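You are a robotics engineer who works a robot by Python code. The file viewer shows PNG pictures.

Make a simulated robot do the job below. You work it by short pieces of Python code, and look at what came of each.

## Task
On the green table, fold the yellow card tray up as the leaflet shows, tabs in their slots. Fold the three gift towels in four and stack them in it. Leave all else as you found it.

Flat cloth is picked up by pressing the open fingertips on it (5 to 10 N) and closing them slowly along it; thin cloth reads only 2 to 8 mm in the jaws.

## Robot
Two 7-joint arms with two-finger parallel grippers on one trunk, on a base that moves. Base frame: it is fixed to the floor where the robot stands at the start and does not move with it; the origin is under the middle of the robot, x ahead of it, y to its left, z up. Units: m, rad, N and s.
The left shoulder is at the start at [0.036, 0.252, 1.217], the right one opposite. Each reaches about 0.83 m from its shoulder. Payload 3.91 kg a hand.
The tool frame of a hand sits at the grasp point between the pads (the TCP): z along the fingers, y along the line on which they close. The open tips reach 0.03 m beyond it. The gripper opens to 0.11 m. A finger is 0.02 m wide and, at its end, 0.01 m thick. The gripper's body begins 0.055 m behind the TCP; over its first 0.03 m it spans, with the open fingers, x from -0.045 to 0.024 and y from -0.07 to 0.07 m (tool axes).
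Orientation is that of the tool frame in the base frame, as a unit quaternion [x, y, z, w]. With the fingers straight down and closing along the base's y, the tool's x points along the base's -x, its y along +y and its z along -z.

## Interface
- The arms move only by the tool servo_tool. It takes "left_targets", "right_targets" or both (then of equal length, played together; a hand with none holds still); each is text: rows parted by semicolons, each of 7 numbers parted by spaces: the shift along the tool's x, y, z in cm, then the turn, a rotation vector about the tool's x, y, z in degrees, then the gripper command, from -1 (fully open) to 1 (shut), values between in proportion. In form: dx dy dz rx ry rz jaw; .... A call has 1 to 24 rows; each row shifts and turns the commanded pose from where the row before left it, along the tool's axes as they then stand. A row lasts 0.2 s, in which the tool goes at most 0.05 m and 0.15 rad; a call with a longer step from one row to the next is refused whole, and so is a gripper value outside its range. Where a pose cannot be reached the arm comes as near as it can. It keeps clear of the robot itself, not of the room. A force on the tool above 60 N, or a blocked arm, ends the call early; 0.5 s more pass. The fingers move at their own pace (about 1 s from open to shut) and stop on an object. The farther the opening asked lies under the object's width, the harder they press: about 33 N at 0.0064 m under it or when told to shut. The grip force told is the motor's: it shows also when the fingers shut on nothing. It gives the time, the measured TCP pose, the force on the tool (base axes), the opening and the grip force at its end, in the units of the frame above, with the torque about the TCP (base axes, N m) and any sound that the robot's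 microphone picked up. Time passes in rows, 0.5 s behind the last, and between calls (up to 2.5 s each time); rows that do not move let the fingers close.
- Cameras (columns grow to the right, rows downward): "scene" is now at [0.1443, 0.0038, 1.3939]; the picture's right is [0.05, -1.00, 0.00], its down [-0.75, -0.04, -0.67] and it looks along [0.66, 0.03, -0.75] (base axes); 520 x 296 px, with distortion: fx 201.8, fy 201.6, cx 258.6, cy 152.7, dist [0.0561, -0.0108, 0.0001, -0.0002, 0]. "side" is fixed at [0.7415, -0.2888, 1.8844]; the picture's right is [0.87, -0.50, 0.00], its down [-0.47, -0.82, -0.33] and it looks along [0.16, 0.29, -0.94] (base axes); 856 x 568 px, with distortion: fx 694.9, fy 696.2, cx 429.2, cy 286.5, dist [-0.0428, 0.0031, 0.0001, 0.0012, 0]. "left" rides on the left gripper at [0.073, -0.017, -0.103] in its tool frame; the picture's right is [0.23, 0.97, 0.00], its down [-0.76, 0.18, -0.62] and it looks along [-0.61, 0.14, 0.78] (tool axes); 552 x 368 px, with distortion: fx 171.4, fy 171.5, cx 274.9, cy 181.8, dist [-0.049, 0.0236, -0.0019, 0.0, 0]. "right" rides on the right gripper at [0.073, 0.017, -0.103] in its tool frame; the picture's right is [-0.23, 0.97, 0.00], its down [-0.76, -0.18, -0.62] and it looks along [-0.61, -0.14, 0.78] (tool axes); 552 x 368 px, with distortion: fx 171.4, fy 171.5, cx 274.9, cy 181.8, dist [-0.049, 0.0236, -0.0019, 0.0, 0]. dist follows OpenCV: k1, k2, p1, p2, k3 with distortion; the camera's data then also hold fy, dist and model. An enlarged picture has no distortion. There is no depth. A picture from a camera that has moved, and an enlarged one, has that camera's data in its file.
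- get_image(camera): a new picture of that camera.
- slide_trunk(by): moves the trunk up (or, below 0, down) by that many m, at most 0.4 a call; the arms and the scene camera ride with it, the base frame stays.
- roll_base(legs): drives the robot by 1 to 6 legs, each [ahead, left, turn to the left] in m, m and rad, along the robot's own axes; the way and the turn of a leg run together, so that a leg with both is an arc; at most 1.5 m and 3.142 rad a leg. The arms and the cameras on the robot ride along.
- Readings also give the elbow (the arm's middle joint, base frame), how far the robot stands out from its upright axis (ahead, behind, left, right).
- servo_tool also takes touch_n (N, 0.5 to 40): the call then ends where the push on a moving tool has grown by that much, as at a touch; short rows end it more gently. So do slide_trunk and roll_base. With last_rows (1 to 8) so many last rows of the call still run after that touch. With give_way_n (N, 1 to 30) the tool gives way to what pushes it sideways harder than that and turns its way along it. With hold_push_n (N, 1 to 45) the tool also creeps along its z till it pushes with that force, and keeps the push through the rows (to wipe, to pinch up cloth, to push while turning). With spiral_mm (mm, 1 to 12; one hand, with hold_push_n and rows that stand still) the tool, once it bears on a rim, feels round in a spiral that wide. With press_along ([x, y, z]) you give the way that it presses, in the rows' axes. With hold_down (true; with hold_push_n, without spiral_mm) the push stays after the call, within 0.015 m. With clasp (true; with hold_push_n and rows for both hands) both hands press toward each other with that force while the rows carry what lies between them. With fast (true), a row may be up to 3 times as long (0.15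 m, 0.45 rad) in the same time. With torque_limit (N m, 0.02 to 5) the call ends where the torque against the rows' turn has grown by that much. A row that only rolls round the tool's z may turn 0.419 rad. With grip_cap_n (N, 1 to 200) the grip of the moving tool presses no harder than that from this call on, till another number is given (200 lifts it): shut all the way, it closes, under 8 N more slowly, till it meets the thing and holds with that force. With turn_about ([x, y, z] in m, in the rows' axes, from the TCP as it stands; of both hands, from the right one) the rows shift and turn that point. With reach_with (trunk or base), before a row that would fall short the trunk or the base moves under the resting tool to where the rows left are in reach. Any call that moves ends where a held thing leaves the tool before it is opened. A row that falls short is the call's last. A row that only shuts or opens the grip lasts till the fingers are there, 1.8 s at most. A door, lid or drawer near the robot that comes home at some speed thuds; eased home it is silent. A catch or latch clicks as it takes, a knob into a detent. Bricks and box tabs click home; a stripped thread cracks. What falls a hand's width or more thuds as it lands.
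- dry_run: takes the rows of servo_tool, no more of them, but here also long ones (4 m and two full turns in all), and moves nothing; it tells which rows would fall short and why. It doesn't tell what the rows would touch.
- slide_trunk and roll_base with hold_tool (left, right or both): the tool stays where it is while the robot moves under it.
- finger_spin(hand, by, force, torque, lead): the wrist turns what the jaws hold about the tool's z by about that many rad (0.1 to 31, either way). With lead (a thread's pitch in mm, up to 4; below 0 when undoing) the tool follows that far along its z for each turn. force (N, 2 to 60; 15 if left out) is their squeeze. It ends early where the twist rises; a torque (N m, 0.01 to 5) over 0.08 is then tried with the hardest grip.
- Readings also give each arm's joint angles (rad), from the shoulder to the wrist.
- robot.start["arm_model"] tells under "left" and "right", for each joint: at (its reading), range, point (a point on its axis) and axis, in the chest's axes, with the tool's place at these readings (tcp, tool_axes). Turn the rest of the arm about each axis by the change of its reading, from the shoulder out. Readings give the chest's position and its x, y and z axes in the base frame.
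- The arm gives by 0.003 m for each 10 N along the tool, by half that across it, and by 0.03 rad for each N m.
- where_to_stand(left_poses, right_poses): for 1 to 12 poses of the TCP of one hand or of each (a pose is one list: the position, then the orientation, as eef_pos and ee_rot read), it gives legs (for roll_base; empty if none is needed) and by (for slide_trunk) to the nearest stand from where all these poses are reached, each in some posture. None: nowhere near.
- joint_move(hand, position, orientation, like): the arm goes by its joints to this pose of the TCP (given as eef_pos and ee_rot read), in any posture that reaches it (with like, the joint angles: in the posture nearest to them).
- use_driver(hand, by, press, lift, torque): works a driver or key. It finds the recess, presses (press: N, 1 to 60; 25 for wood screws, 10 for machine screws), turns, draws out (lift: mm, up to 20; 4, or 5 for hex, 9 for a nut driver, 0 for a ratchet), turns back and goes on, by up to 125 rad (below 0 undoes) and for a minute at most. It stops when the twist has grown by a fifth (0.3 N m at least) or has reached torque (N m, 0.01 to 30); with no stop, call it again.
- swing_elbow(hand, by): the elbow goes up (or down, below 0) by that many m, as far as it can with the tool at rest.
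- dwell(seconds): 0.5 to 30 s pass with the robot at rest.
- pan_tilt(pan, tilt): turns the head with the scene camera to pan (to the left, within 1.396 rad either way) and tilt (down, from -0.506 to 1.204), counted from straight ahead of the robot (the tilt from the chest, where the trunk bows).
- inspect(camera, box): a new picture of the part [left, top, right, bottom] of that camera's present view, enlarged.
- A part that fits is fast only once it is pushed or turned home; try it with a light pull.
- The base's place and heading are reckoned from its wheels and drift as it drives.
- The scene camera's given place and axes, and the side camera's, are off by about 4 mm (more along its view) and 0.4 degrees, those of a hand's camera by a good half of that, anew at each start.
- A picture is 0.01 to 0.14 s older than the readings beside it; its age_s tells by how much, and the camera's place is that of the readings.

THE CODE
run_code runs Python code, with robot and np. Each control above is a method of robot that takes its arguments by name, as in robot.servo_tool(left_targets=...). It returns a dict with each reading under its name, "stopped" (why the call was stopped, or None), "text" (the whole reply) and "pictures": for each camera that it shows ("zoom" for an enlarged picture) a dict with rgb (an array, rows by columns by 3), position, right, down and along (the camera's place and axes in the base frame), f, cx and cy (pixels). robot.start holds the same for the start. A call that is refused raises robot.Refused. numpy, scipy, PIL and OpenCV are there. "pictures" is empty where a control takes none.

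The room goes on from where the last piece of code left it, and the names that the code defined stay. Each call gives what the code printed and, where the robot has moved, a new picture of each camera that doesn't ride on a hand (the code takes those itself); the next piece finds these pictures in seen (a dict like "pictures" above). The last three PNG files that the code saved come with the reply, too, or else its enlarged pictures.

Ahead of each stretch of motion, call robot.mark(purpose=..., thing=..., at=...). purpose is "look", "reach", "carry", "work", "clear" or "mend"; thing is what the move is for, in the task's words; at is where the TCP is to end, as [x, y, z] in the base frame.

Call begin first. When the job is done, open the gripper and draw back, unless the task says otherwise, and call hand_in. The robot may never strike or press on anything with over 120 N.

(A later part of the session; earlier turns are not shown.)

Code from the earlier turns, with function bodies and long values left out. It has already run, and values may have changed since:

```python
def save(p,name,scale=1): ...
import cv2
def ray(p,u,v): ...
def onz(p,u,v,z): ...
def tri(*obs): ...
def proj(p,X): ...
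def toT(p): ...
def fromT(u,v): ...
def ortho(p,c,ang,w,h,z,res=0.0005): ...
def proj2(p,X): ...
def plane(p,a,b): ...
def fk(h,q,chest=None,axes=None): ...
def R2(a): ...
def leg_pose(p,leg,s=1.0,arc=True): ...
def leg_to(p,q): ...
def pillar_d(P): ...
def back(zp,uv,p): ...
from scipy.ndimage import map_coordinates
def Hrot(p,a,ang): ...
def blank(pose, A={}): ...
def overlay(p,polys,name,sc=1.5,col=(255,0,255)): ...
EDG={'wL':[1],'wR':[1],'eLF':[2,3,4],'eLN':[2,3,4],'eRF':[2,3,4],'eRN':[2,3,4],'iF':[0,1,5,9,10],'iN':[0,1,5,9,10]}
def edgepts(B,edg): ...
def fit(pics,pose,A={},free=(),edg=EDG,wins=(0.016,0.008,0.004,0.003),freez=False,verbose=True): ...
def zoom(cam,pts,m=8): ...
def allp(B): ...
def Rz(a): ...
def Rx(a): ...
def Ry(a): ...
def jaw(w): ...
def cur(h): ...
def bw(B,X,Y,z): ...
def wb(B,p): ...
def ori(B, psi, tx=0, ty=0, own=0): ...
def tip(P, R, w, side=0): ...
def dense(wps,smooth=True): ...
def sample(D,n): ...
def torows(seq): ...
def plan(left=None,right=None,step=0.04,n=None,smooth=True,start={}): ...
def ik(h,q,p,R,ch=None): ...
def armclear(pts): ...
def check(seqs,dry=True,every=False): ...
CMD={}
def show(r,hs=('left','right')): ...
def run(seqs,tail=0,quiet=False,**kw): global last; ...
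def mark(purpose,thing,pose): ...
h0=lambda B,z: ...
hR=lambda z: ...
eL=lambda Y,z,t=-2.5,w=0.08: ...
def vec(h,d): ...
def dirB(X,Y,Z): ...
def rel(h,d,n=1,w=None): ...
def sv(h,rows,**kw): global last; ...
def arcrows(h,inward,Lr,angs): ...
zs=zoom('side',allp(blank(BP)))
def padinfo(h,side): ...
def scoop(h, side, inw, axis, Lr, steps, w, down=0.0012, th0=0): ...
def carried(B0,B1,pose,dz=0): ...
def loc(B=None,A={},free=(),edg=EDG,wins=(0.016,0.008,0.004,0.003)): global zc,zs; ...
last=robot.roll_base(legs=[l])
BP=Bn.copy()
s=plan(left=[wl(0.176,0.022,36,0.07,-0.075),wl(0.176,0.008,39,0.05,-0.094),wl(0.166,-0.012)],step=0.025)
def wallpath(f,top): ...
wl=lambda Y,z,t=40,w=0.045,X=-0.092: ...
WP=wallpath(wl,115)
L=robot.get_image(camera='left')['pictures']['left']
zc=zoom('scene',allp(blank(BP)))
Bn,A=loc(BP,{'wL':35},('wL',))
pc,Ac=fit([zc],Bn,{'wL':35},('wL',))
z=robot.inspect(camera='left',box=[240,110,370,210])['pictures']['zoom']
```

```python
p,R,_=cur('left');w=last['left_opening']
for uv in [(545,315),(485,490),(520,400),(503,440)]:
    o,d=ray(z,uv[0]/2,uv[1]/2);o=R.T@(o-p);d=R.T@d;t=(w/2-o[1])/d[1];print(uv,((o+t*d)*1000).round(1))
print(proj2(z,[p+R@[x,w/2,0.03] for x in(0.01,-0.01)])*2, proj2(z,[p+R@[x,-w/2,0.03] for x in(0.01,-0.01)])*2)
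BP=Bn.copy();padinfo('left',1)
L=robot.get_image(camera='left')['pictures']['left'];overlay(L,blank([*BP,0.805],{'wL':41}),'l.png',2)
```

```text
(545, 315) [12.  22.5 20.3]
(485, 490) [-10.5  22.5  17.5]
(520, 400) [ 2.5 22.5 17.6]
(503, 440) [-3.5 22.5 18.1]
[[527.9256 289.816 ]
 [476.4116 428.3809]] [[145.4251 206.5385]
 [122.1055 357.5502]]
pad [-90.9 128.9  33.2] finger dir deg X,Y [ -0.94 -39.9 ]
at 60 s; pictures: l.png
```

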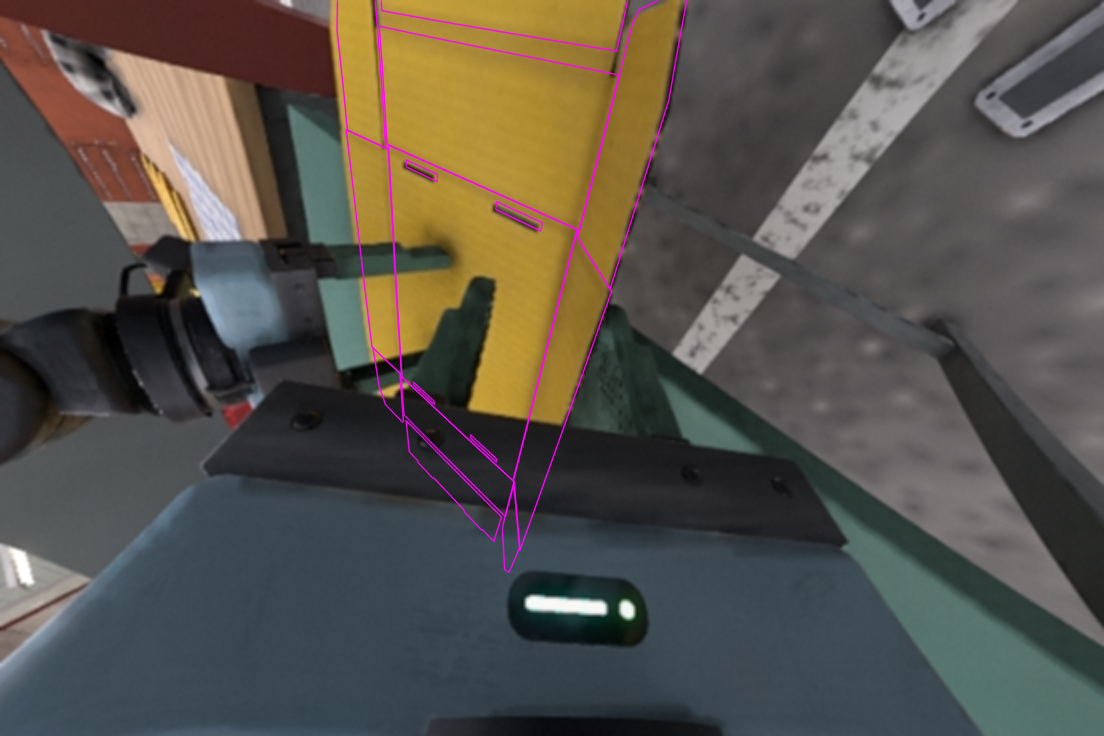

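```python
def wp(th,r=0.050,X=-0.03,w=0.03): a=np.radians(th);return wl(0.0888+r*np.cos(a)+0.001,0.002+r*np.sin(a),40,w,X)
W=[wp(52,0.050,-0.075,0.04),wp(67,0.049,-0.055,0.035),wp(82,0.049,-0.04),wp(97),wp(110),wp(122)]
s=plan(left=W,step=0.009);check(s)
mark('work','yellow card tray',W[-1])
run(s,tail=2);padinfo('left',1);print(last['right_wrist_force'])
E2={k:v for k,v in EDG.items()}
Bn,A=loc(BP,{'wL':115},('wL',));pc,Ac=fit([zc],Bn,{'wL':115},('wL',))
overlay(zs,blank(Bn,A),'a.png',1.3);overlay(zc,blank(pc,Ac),'b.png',2)
```

```text
left rows 12 ikerr 0.0002 pillar 0.511 q [ 1.33  0.65 -1.56  1.98 -2.33  0.8  -1.18] elbow [0.05 0.77] 1.07 ext 0.401
every row is in reach
left pos [0.5476, 0.186, 0.8829] tipB [-29.4  52.1  59.9] F [-0.8, 3.5, 2.0] Fb [-1.   3.5] T [0.05, 0.05, -0.05] open 0.0311 0.1 q [ 1.34  0.65 -1.56  1.99 -2.33  0.8  -1.18] pillar 0.816
  >> left_mean force: [-0.41, 3.01, 2.24]
  >> right_mean force: [1.3, -4.68, 20.45]
  >> left joints allow a turn about the tool's z of: [2.793, -5.236]
pad [-29.4  64.   49.9] finger dir deg X,Y [  0.18 -40.02]
[1.3, -5.1, 20.5]
n 50 mad mm 0.13 [ 0.5739  0.1133 -0.0595  0.8015] deg -3.41 {'wL': np.float64(118.3)}
 table [0.0773 0.2738] 5.9
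n 36 mad mm 0.16 [ 0.5769  0.114  -0.0502  0.8015] deg -2.88 {'wL': np.float64(-42.9)}
at 63 s; pictures: scene, side, a.png, b.png
```

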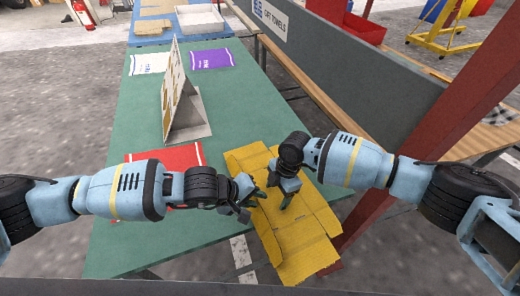

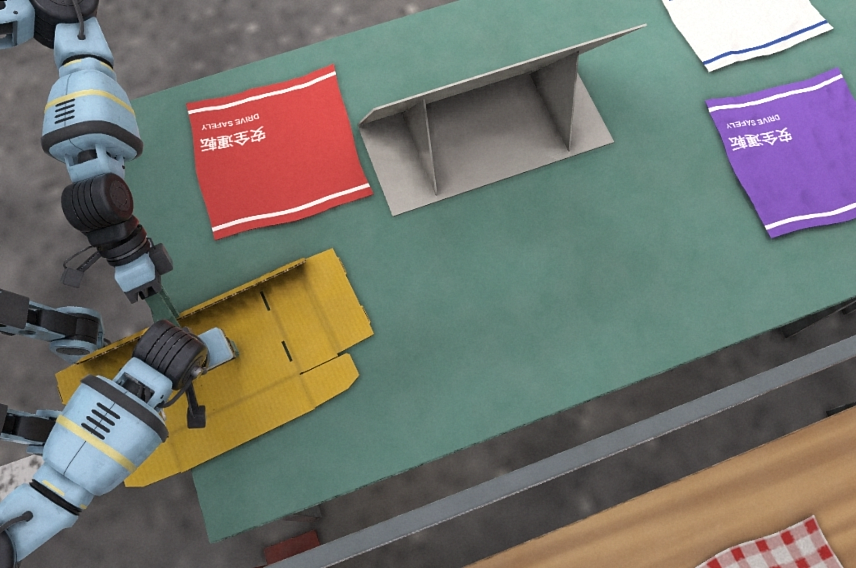

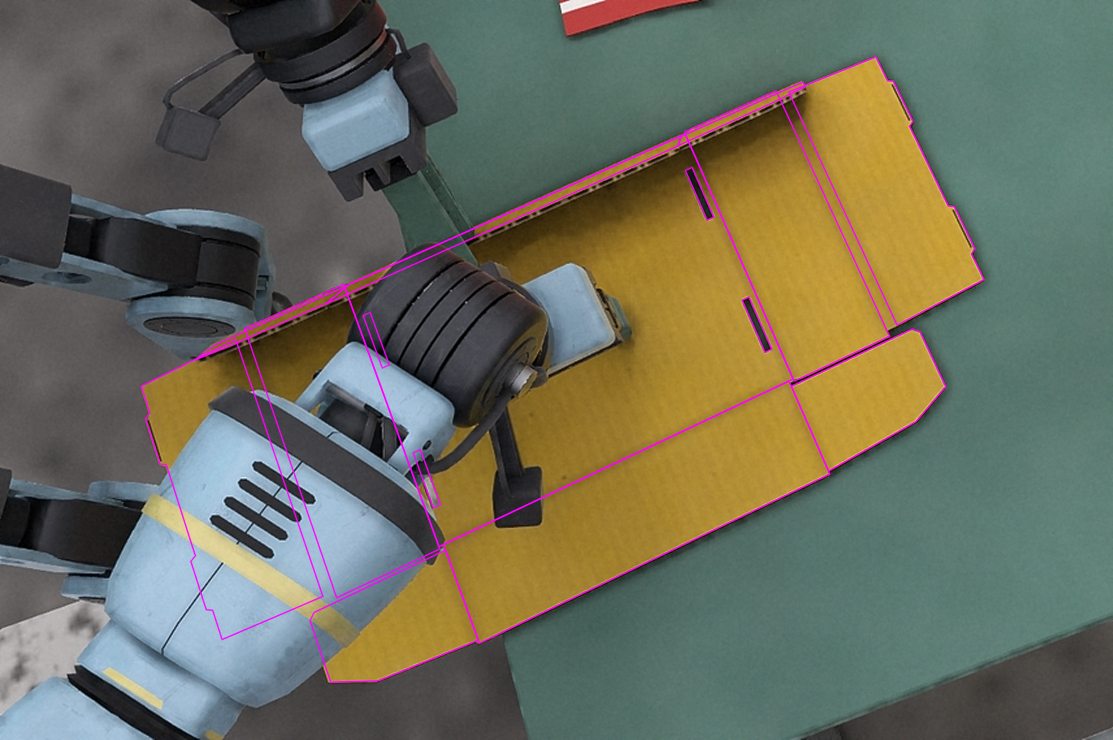

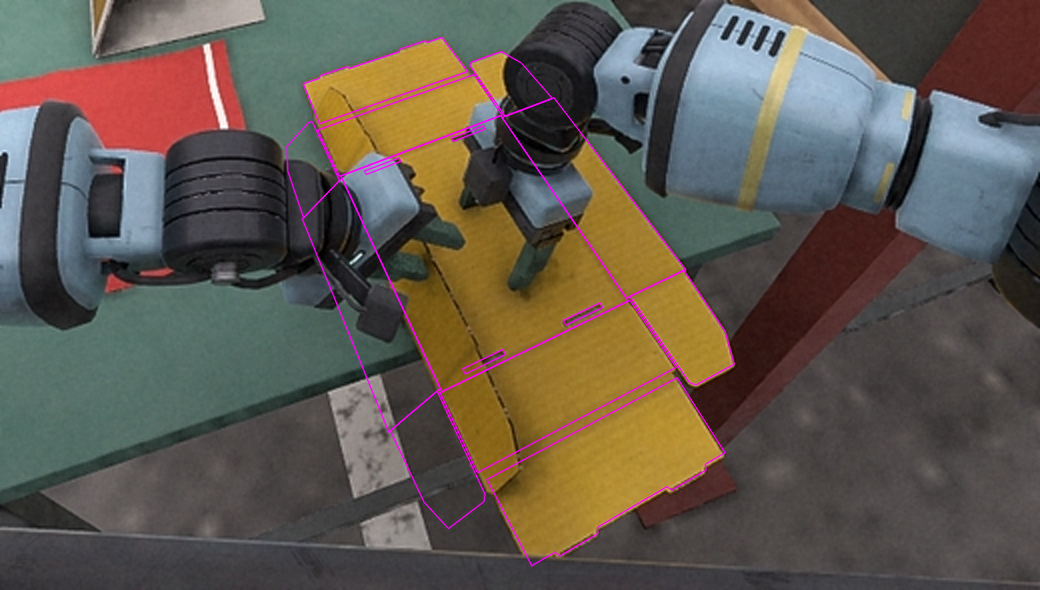

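```python
BP=Bn.copy();OFFC=pc[:3]-Bn
W=[wp(100,0.052),wp(72,0.056)]
mark('clear','yellow card tray',W[-1])
run(plan(left=W,step=0.015));padinfo('left',1)
def dark(p): 
    f=cv2.GaussianBlur(p['rgb'].astype(np.float32),(0,0),0.7);r=f[...,0];return cv2.GaussianBlur(r,(0,0),3)-r
def scan(p,B,A,key,rng,names,ids):
    d=dark(p);out=[]
    for a in rng:
        M=blank(B,{**A,key:a});P=np.concatenate([np.linspace(M[n][i],M[n][(i+1)%len(M[n])],15) for n,I in zip(names,ids) for i in I]);uv=proj2(p,P)
        out.append(np.clip(map_coordinates(d,[uv[:,1],uv[:,0]],order=1),-10,25).mean())
    return float(rng[int(np.argmax(out))]),round(float(max(out)),1)
EF={k:v for k,v in EDG.items() if 'L' not in k}
Bn,A=loc(BP,{'wL':90},(),EF);pc,_=fit([zc],Bn+OFFC,{'wL':90},(),EF)
a1=scan(zs,Bn,{},'wL',np.arange(60,125,.5),['wL','eLF','eLN'],[[1],[3,4],[3,4]]);a2=scan(zc,pc,{},'wL',np.arange(60,125,.5),['wL','eLF','eLN'],[[1],[3,4],[3,4]]);print(a1,a2)
overlay(zs,blank(Bn,{'wL':a1[0]}),'a.png',1.3);overlay(zc,blank(pc,{'wL':a2[0]}),'b.png',2)
```

```text
left pos [0.5518, 0.2289, 0.8889] tipB [-28.9  94.8  65.9] F [-0.3, 0.9, 0.2] Fb [-0.4  0.9] T [0.06, 0.04, -0.02] open 0.0311 0.3 q [ 1.36  0.78 -1.59  2.09 -2.31  0.77 -1.2 ] pillar 0.858
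  >> left joints allow a turn about the tool's z of: [2.793, -5.236]
pad [-28.9 106.8  55.9] finger dir deg X,Y [ -0.06 -39.88]
n 46 mad mm 0.12 [ 0.5739  0.1133 -0.0597  0.8015] deg -3.42 {}
 table [0.0773 0.2739] 5.8
n 34 mad mm 0.47 [ 0.577   0.1137 -0.0514  0.8015] deg -2.95 {}
(114.0, 15.2) (82.0, 14.3)
at 65 s; pictures: scene, side, a.png, b.png
```

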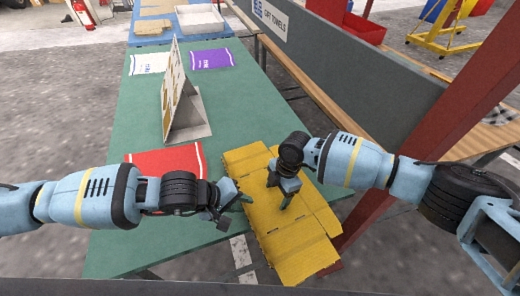

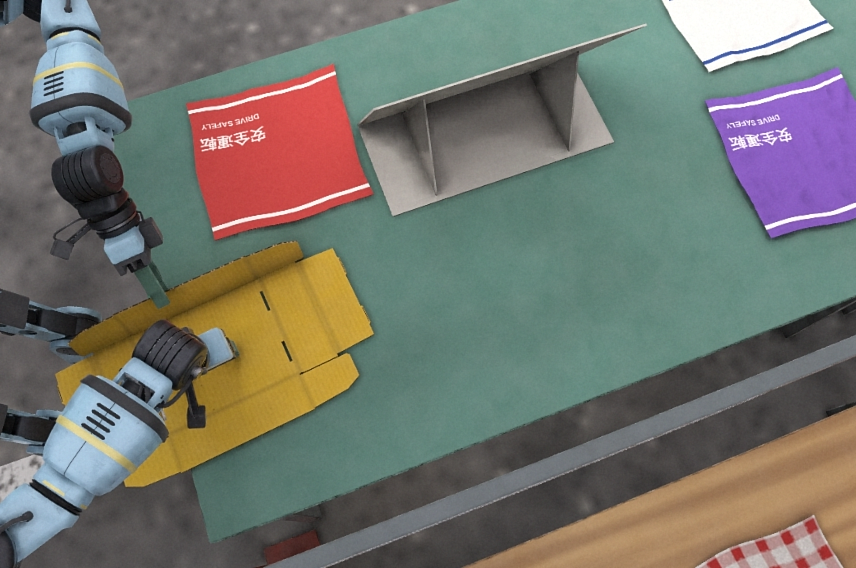

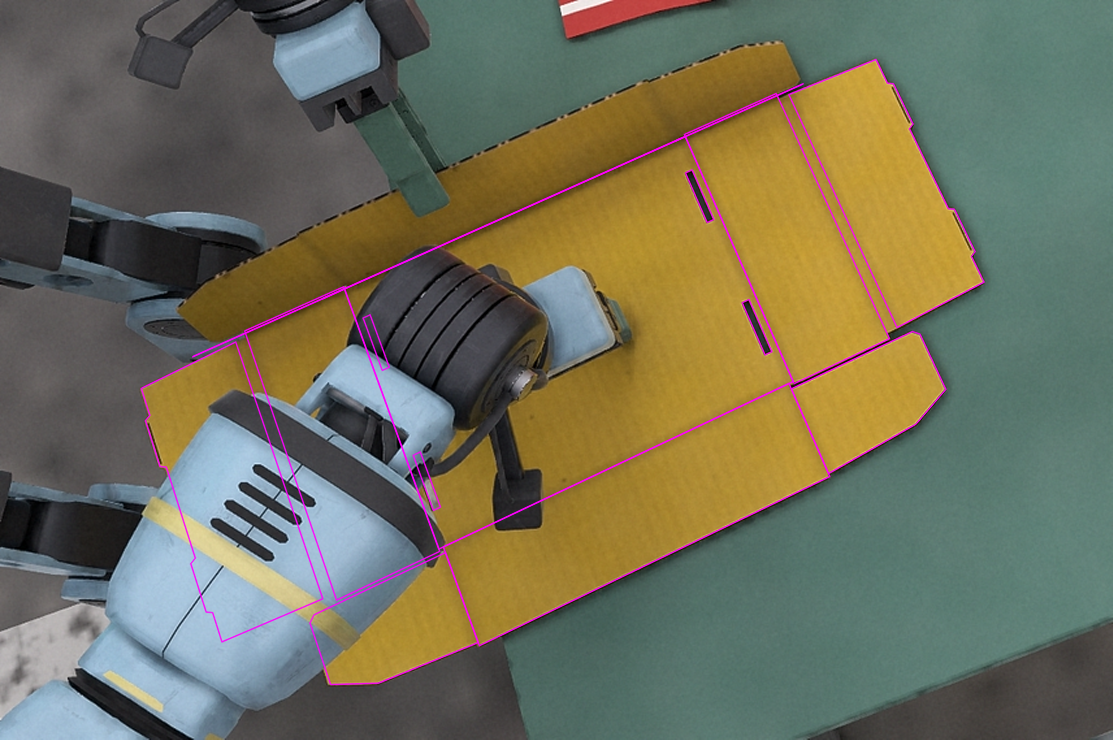

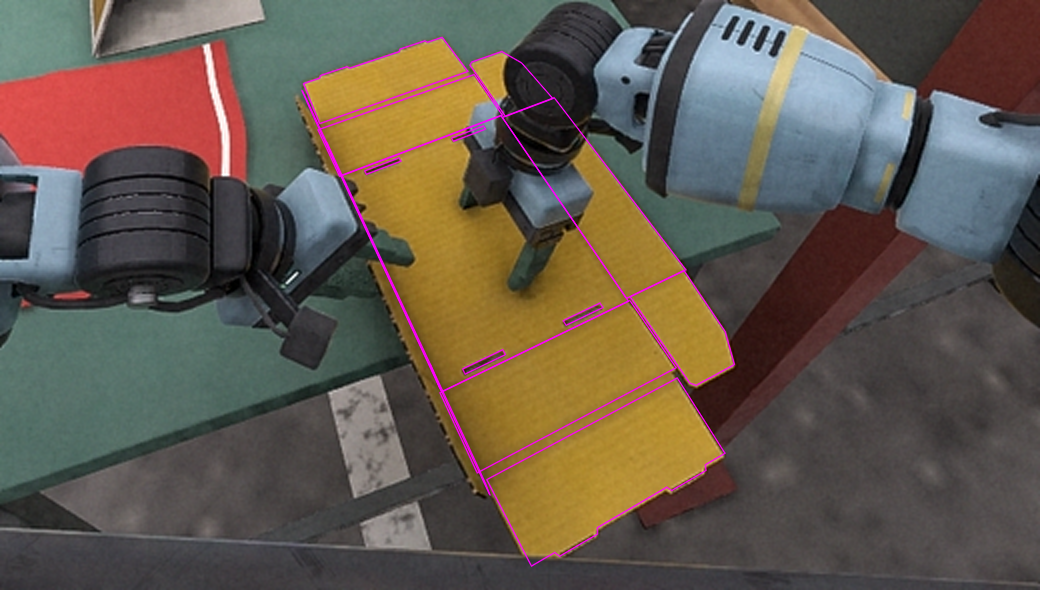

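```python
Bn,A=loc(BP,{'wL':72},('wL',))
z=robot.inspect(camera='left',box=[240,110,370,210])['pictures']['zoom'];save(z,'c.png',2)
```

```text
n 69 mad mm 0.16 [ 0.5739  0.1132 -0.0592  0.8015] deg -3.39 {'wL': np.float64(74.3)}
 table [0.0773 0.2738] 5.9
at 65 s; pictures: c.png
```

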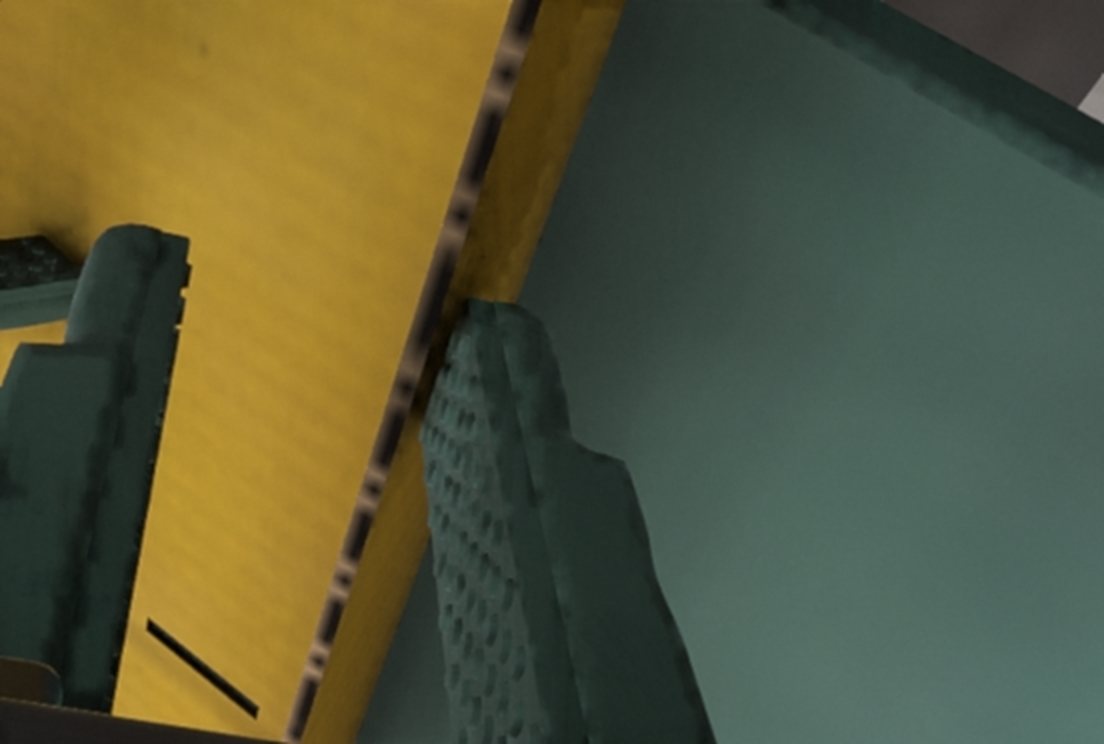

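```python
W=[wp(95,0.049,-0.02),wp(115,0.048,-0.01),wp(135,0.047,-0.01),wp(153,0.047,-0.01)]
s=plan(left=W,step=0.012);check(s,dry=False)
mark('work','yellow card tray',W[-1])
run(s,tail=2);padinfo('left',1)
zc1=zoom('scene',allp(blank(BP)));print(scan(zc1,pc,{},'wL',np.arange(120,175,.5),['wL','eLF','eLN'],[[1],[3,4],[3,4]]));save(zc1,'c.png',2)
W=[wp(130,0.052,-0.01),wp(105,0.060,-0.005),wl(0.095,0.085,32,0.05,0.0)]
mark('clear','yellow card tray',W[-1])
run(plan(left=W,step=0.02))
Bn,A=loc(BP,{'wL':90},('wL',))
overlay(zs,blank(Bn,A),'a.png',1.3);overlay(zc,blank(pc,A),'b.png',2)
```

```text
left rows 7 ikerr 0.0002 pillar 0.500 q [ 1.35  0.6  -1.6   1.85 -2.28  0.71 -1.25] elbow [0.06 0.75] 1.07 ext 0.434
left pos [0.5681, 0.1722, 0.866] tipB [-9.3 39.1 43.1] F [-1.3, 11.0, 16.6] Fb [-2.  10.9] T [0.35, 0.07, 0.0] open 0.0306 0.0 q [ 1.36  0.61 -1.59  1.86 -2.26  0.72 -1.27] pillar 0.803
  >> left_mean force: [-1.45, 11.42, 16.71]
  >> right_mean force: [2.86, -6.31, 19.31]
  >> left joints allow a turn about the tool's z of: [2.793, -5.236]
pad [-9.3 50.8 33.2] finger dir deg X,Y [ -0.13 -40.13]
(139.5, 3.6)
left pos [0.5787, 0.2, 0.9199] tipB [-0.4 70.8 94.5] F [0.1, 0.0, -0.3] Fb [0.1 0. ] T [-0.03, 0.02, -0.02] open 0.0503 0.1 q [ 1.52  0.67 -1.59  1.98 -2.07  0.92 -1.27] pillar 0.817
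  >> left joints allow a turn about the tool's z of: [2.793, -5.236]
n 59 mad mm 0.11 [ 0.5738  0.1133 -0.0598  0.8015] deg -3.43 {'wL': np.float64(74.0)}
 table [0.0772 0.2738] 5.8
at 69 s; pictures: scene, side, c.png, a.png, b.png
```

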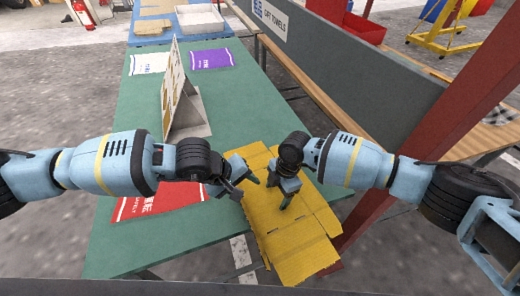

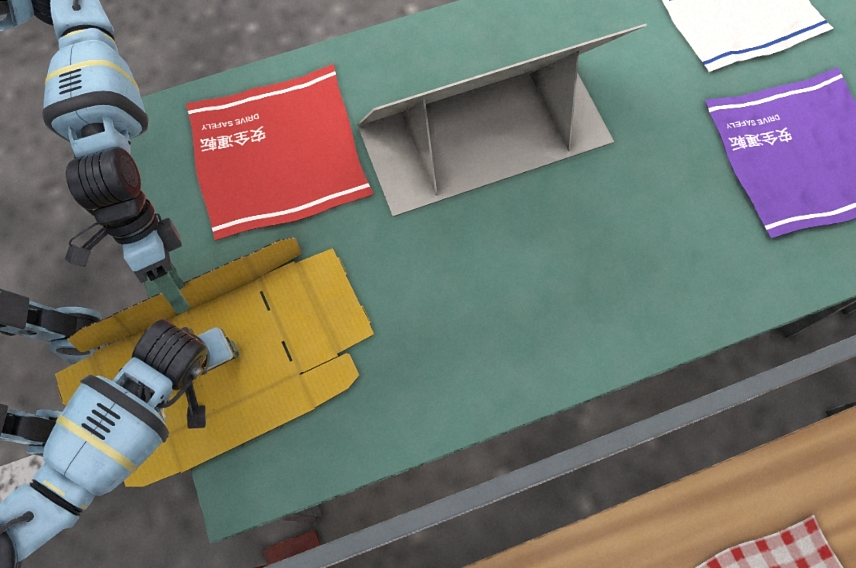

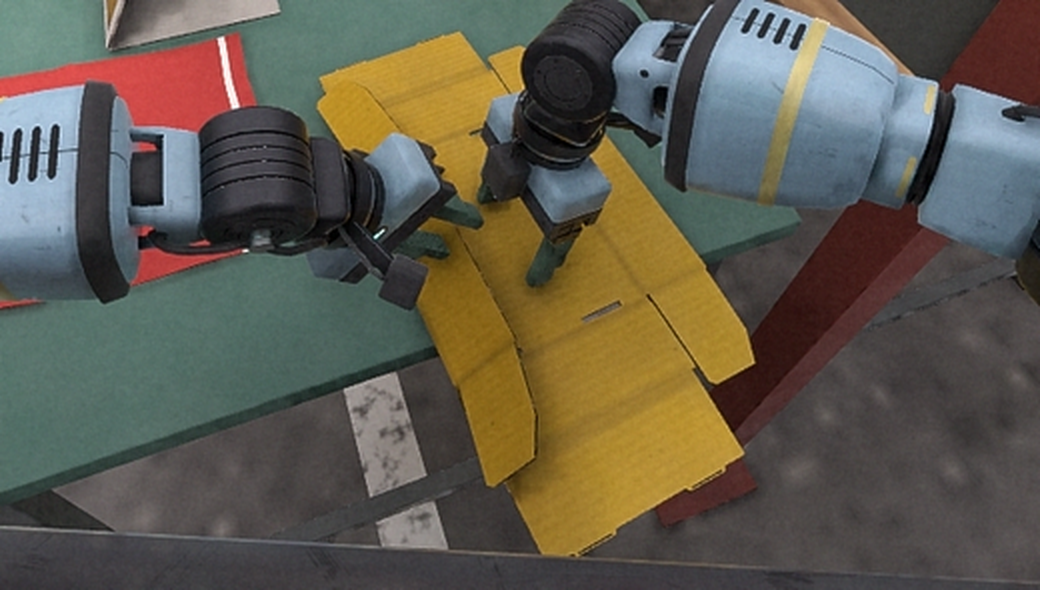

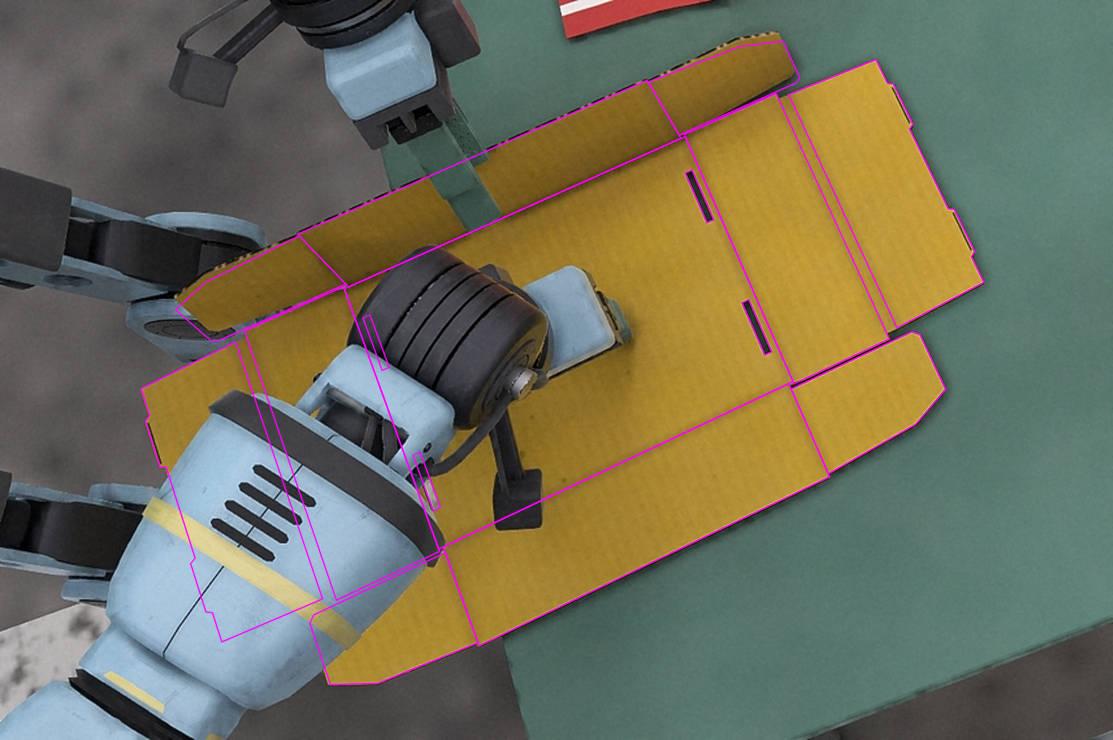

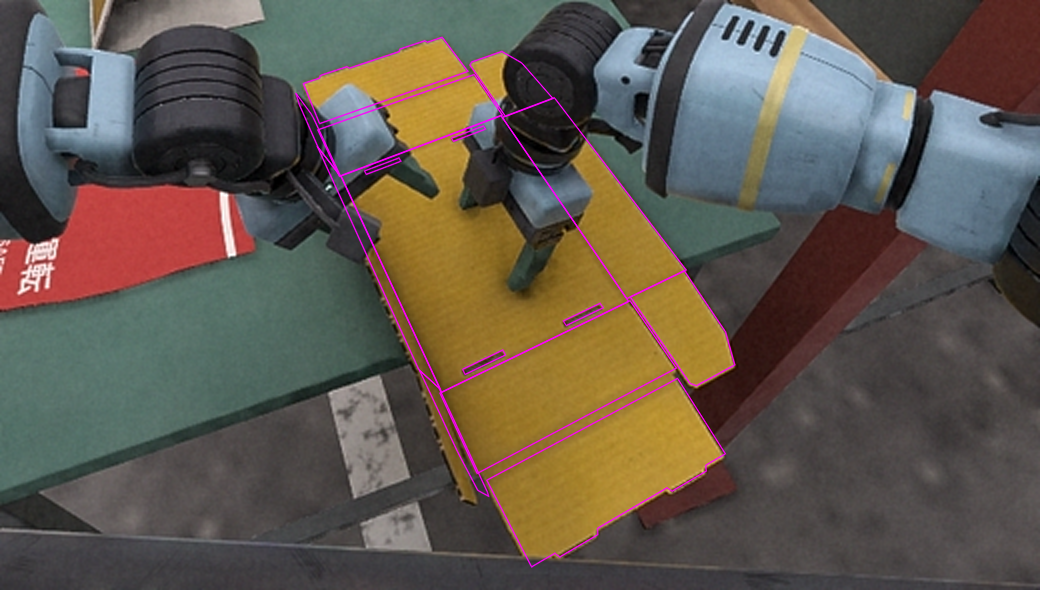

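```python
BP=Bn.copy()
DZ={'left':0.003,'right':-0.003}
def earpose(h,s,e,gam,psi,r=0.060,sh=0.018,wall=74,w=0.0,lean=None):
    # s: side (+1 = +Y wall), e: end (-1 near); gam: polar angle of the finger about the ear's crease
    a=np.radians(wall);g=np.radians(gam);n=r*np.sin(g)
    X=e*(0.1097+r*np.cos(g));Y=s*(0.0888+sh*np.cos(a)-n*np.sin(a));z=0.001+sh*np.sin(a)+n*np.cos(a)
    return tip(bw(BP,X,Y,z+DZ[h]),ori(BP,psi,tx=-s*((90-wall) if lean is None else lean)),w)
eN=lambda g,**k:earpose('left',1,-1,g,-65,**k)
up=lambda P,d:(P[0]-P[1][:,2]*d,P[1],P[2])
A1=[tip(bw(BP,-0.07,0.125,0.09),ori(BP,-25,tx=-26),0.02),up(eN(-32),0.035),eN(-30)]
check(plan(left=A1))
A2=[eN(g) for g in range(-10,101,15)]
check(plan(left=A1+A2+[eN(122)]))
```

```text
left rows 11 ikerr 0.0000 pillar 0.489 q [ 1.56  0.4  -1.97  2.19 -2.34  1.16 -1.81] elbow [0.08 0.68] 1.11 ext 0.346
every row is in reach
left rows 15 ikerr 0.0000 pillar 0.407 q [ 1.65  0.33 -1.86  1.87 -2.04  1.05 -2.12] elbow [0.08 0.65] 1.14 ext 0.430
every row is in reach
at 69 s; pictures: scene, side
```

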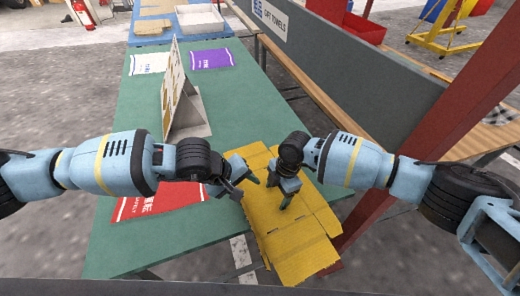

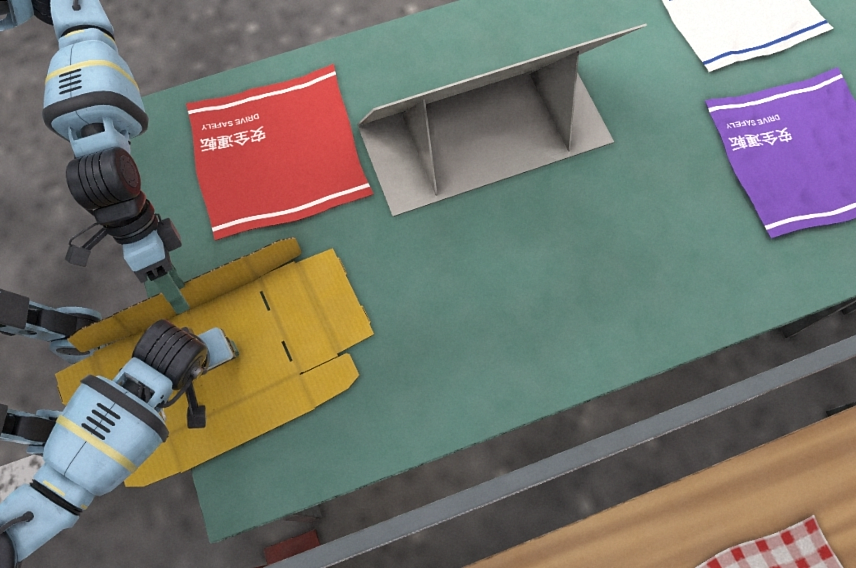

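```python
A1=[tip(bw(BP,-0.06,0.12,0.09),ori(BP,-22,tx=-26),0.0),up(eN(-34),0.04),eN(-30)]
mark('reach','yellow card tray',A1[-1])
run(plan(left=A1,step=0.035),grip_cap_n=200)
mark('work','yellow card tray',eN(120))
run(plan(left=A2,step=0.014,start={'left':CMD['left']}))
print(last['right_wrist_force'])
zs=zoom('side',allp(blank(BP)),20);zc=zoom('scene',allp(blank(BP)),10)
A={'wL':74,'eLN':112}
overlay(zs,blank(BP,A),'a.png',1.3);overlay(zc,blank(pc,A),'b.png',2)
L=robot.get_image(camera='left')['pictures']['left'];overlay(L,blank([*BP,0.805],A),'l.png',2)
```

```text
left pos [0.4205, 0.2541, 0.8418] tipB [-161.5  123.2   12.9] F [0.3, 0.1, -0.3] Fb [0.3 0.1] T [-0.02, 0.05, -0.01] open 0.0 25.8 q [ 1.55  0.4  -1.96  2.19 -2.34  1.17 -1.82] pillar 0.731
  >> left joints allow a turn about the tool's z of: [1.92, -5.76]
left pos [0.4727, 0.1639, 0.8668] tipB [-104.1   36.3   37.9] F [-0.7, -0.1, -0.3] Fb [-0.7 -0.1] T [0.02, 0.0, -0.01] open 0.0 26.1 q [ 1.64  0.28 -1.85  1.88 -2.06  1.1  -2.06] pillar 0.686
  >> left joints allow a turn about the tool's z of: [1.396, -5.934]
[0.6, -4.1, 20.2]
at 74 s; pictures: scene, side, a.png, b.png, l.png
```

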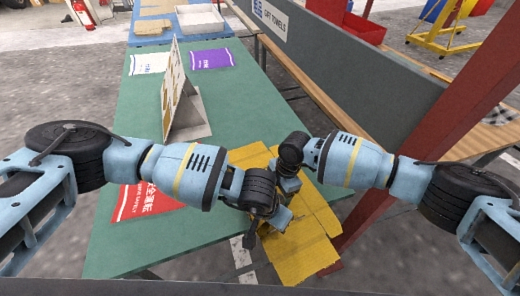

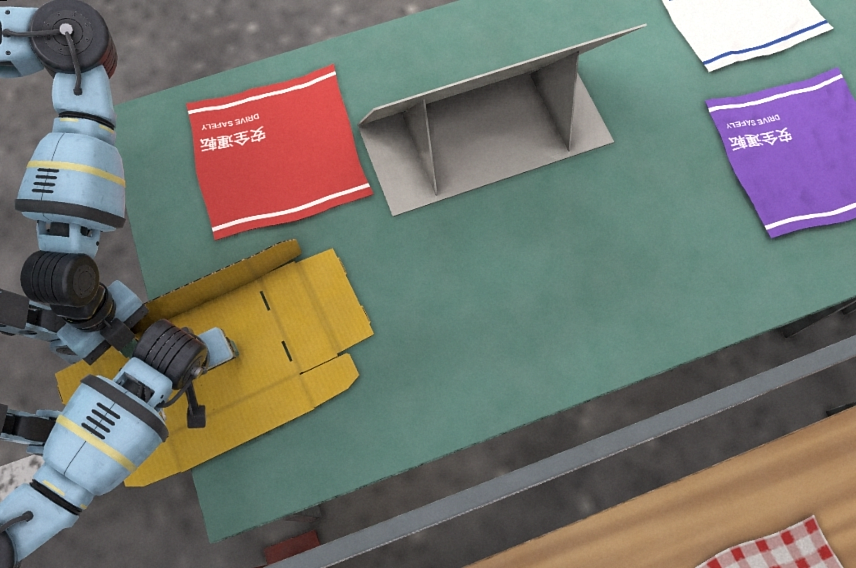

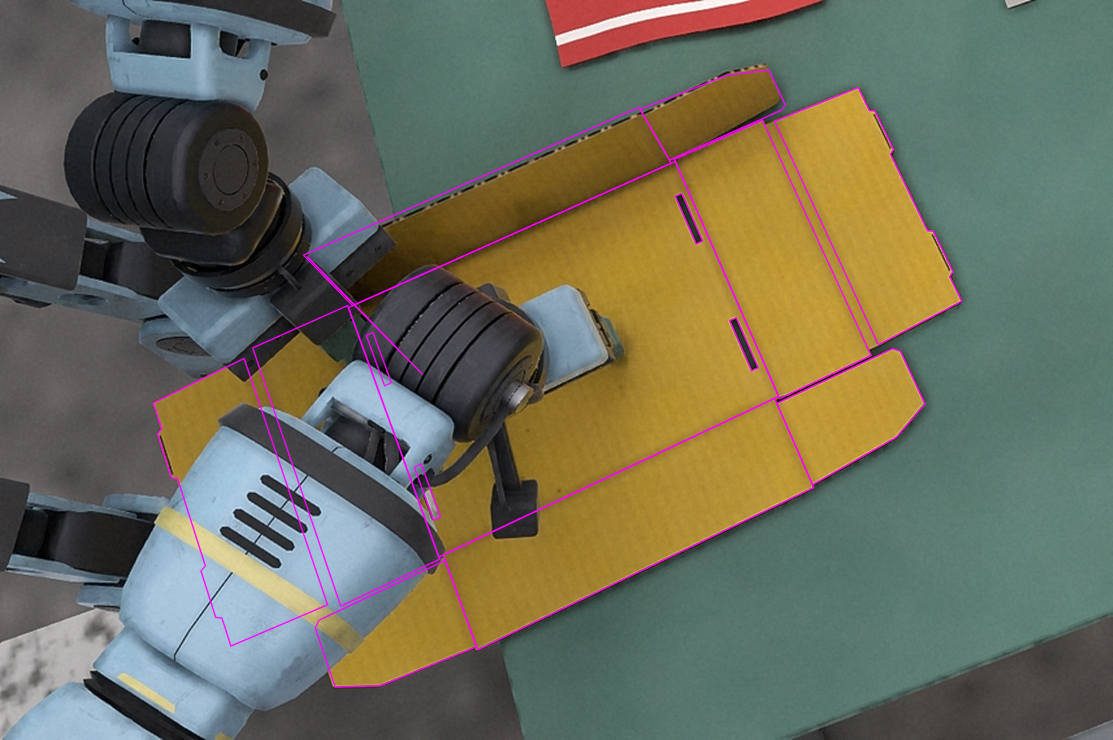

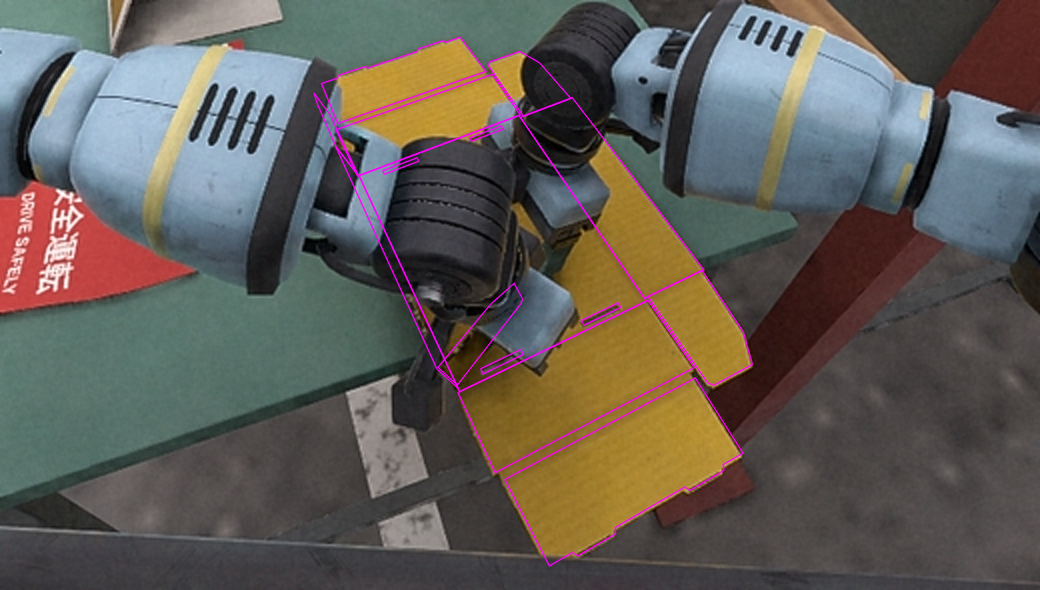

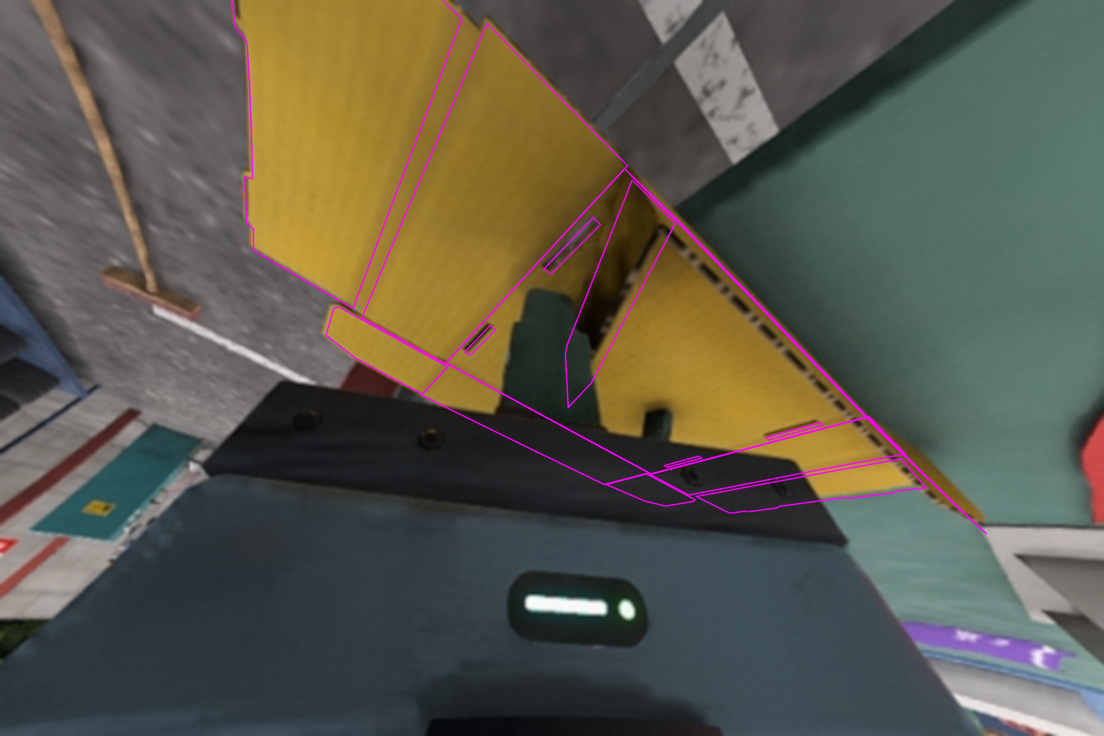

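```python
s=plan(left=[eN(108),eN(122)],step=0.005);check(s)
run(s,touch_n=4)
L=robot.get_image(camera='left')['pictures']['left'];overlay(L,blank([*BP,0.805],{'wL':74,'eLN':138}),'l.png',2)
print(last['right_wrist_force'])
```

```text
left rows 6 ikerr 0.0000 pillar 0.408 q [ 1.64  0.33 -1.86  1.86 -2.04  1.06 -2.13] elbow [0.08 0.65] 1.14 ext 0.430
every row is in reach
left pos [0.4988, 0.1712, 0.8638] tipB [-78.2  45.   35. ] F [-0.5, -0.2, 0.3] Fb [-0.5 -0.2] T [0.02, 0.03, 0.0] open 0.0 25.9 q [ 1.64  0.33 -1.86  1.86 -2.05  1.06 -2.13] pillar 0.703
  >> left joints allow a turn about the tool's z of: [1.396, -5.934]
[0.2, -4.3, 20.2]
at 76 s; pictures: scene, side, l.png
```

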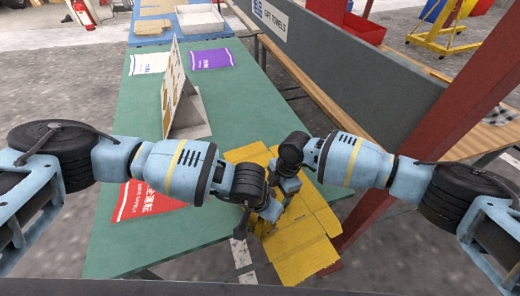

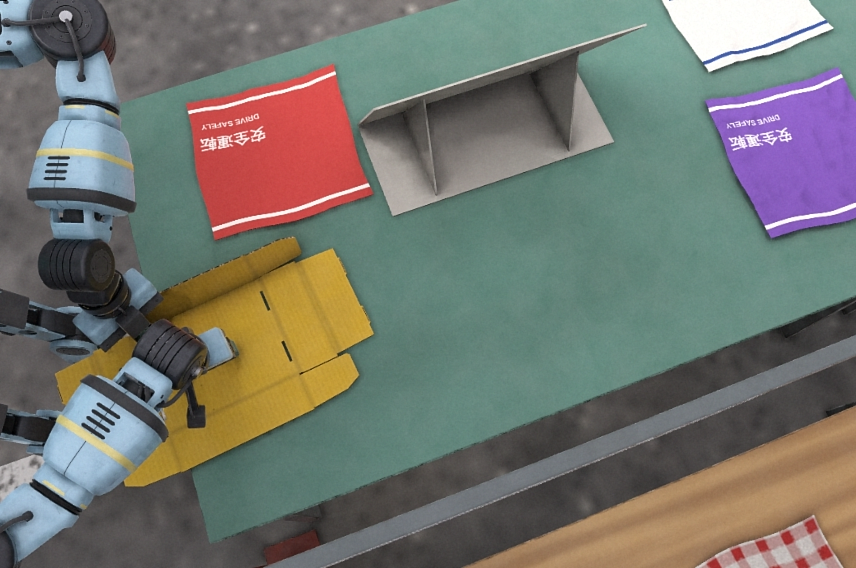

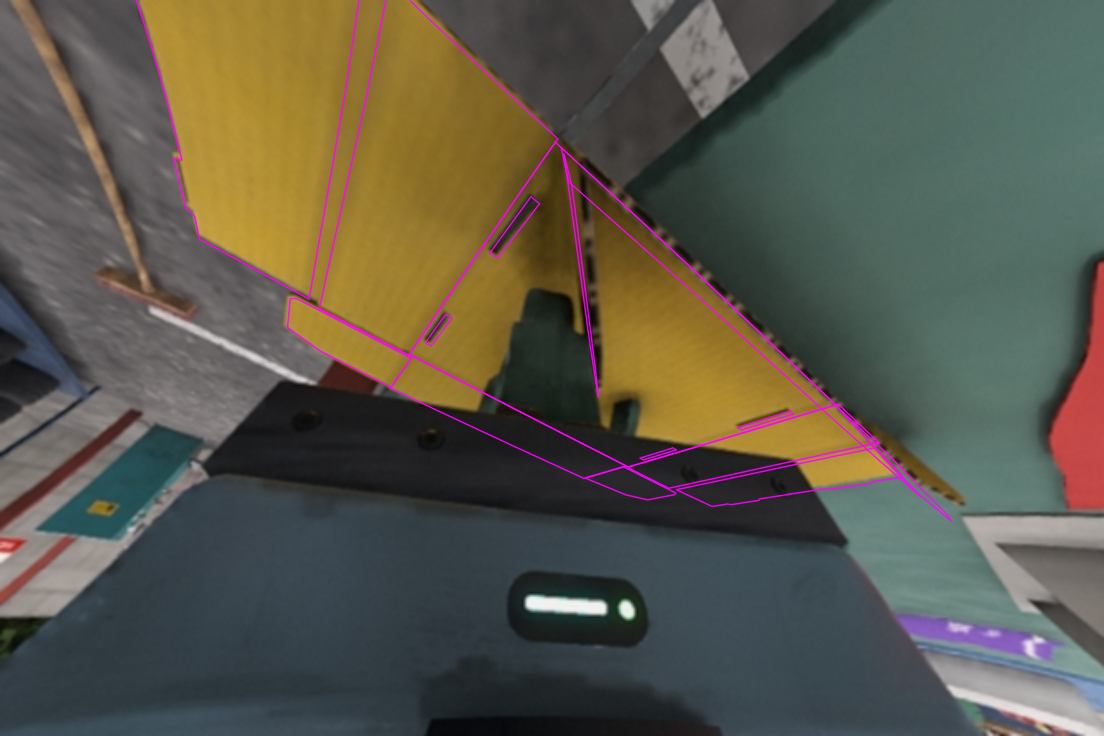

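```python
run(plan(left=[eN(130,wall=72),eN(138,wall=70)],step=0.005),touch_n=3)
L=robot.get_image(camera='left')['pictures']['left'];overlay(L,blank([*BP,0.805],{'wL':66,'eLN':150}),'l.png',2)
W=[up(eN(115),0.012),up(eN(90),0.028),up(eN(72),0.058)]
mark('clear','yellow card tray',W[-1])
run(plan(left=W,step=0.02))
L=robot.get_image(camera='left')['pictures']['left'];overlay(L,blank([*BP,0.805],{'wL':73,'eLN':80}),'l2.png',2)
zc=zoom('scene',allp(blank(BP)),10);overlay(zc,blank(pc,{'wL':73,'eLN':80}),'b.png',2)
```

```text
left pos [0.5122, 0.1847, 0.863] tipB [-65.8  57.3  34.8] F [0.1, -0.3, 0.3] Fb [ 0.1 -0.3] T [-0.02, 0.02, -0.02] open 0.0 25.9 q [ 1.63  0.42 -1.86  1.92 -2.11  0.99 -2.14] pillar 0.733
  >> left joints allow a turn about the tool's z of: [1.571, -6.109]
left pos [0.4493, 0.184, 0.9215] tipB [-128.3   54.7   92.7] F [0.0, -0.1, -0.2] Fb [ 0.  -0.1] T [0.01, 0.02, 0.0] open 0.0 25.8 q [ 1.71  0.31 -1.79  2.07 -2.03  1.2  -1.94] pillar 0.694
  >> left joints allow a turn about the tool's z of: [1.571, -5.585]
at 79 s; pictures: scene, side, l.png, l2.png, b.png
```

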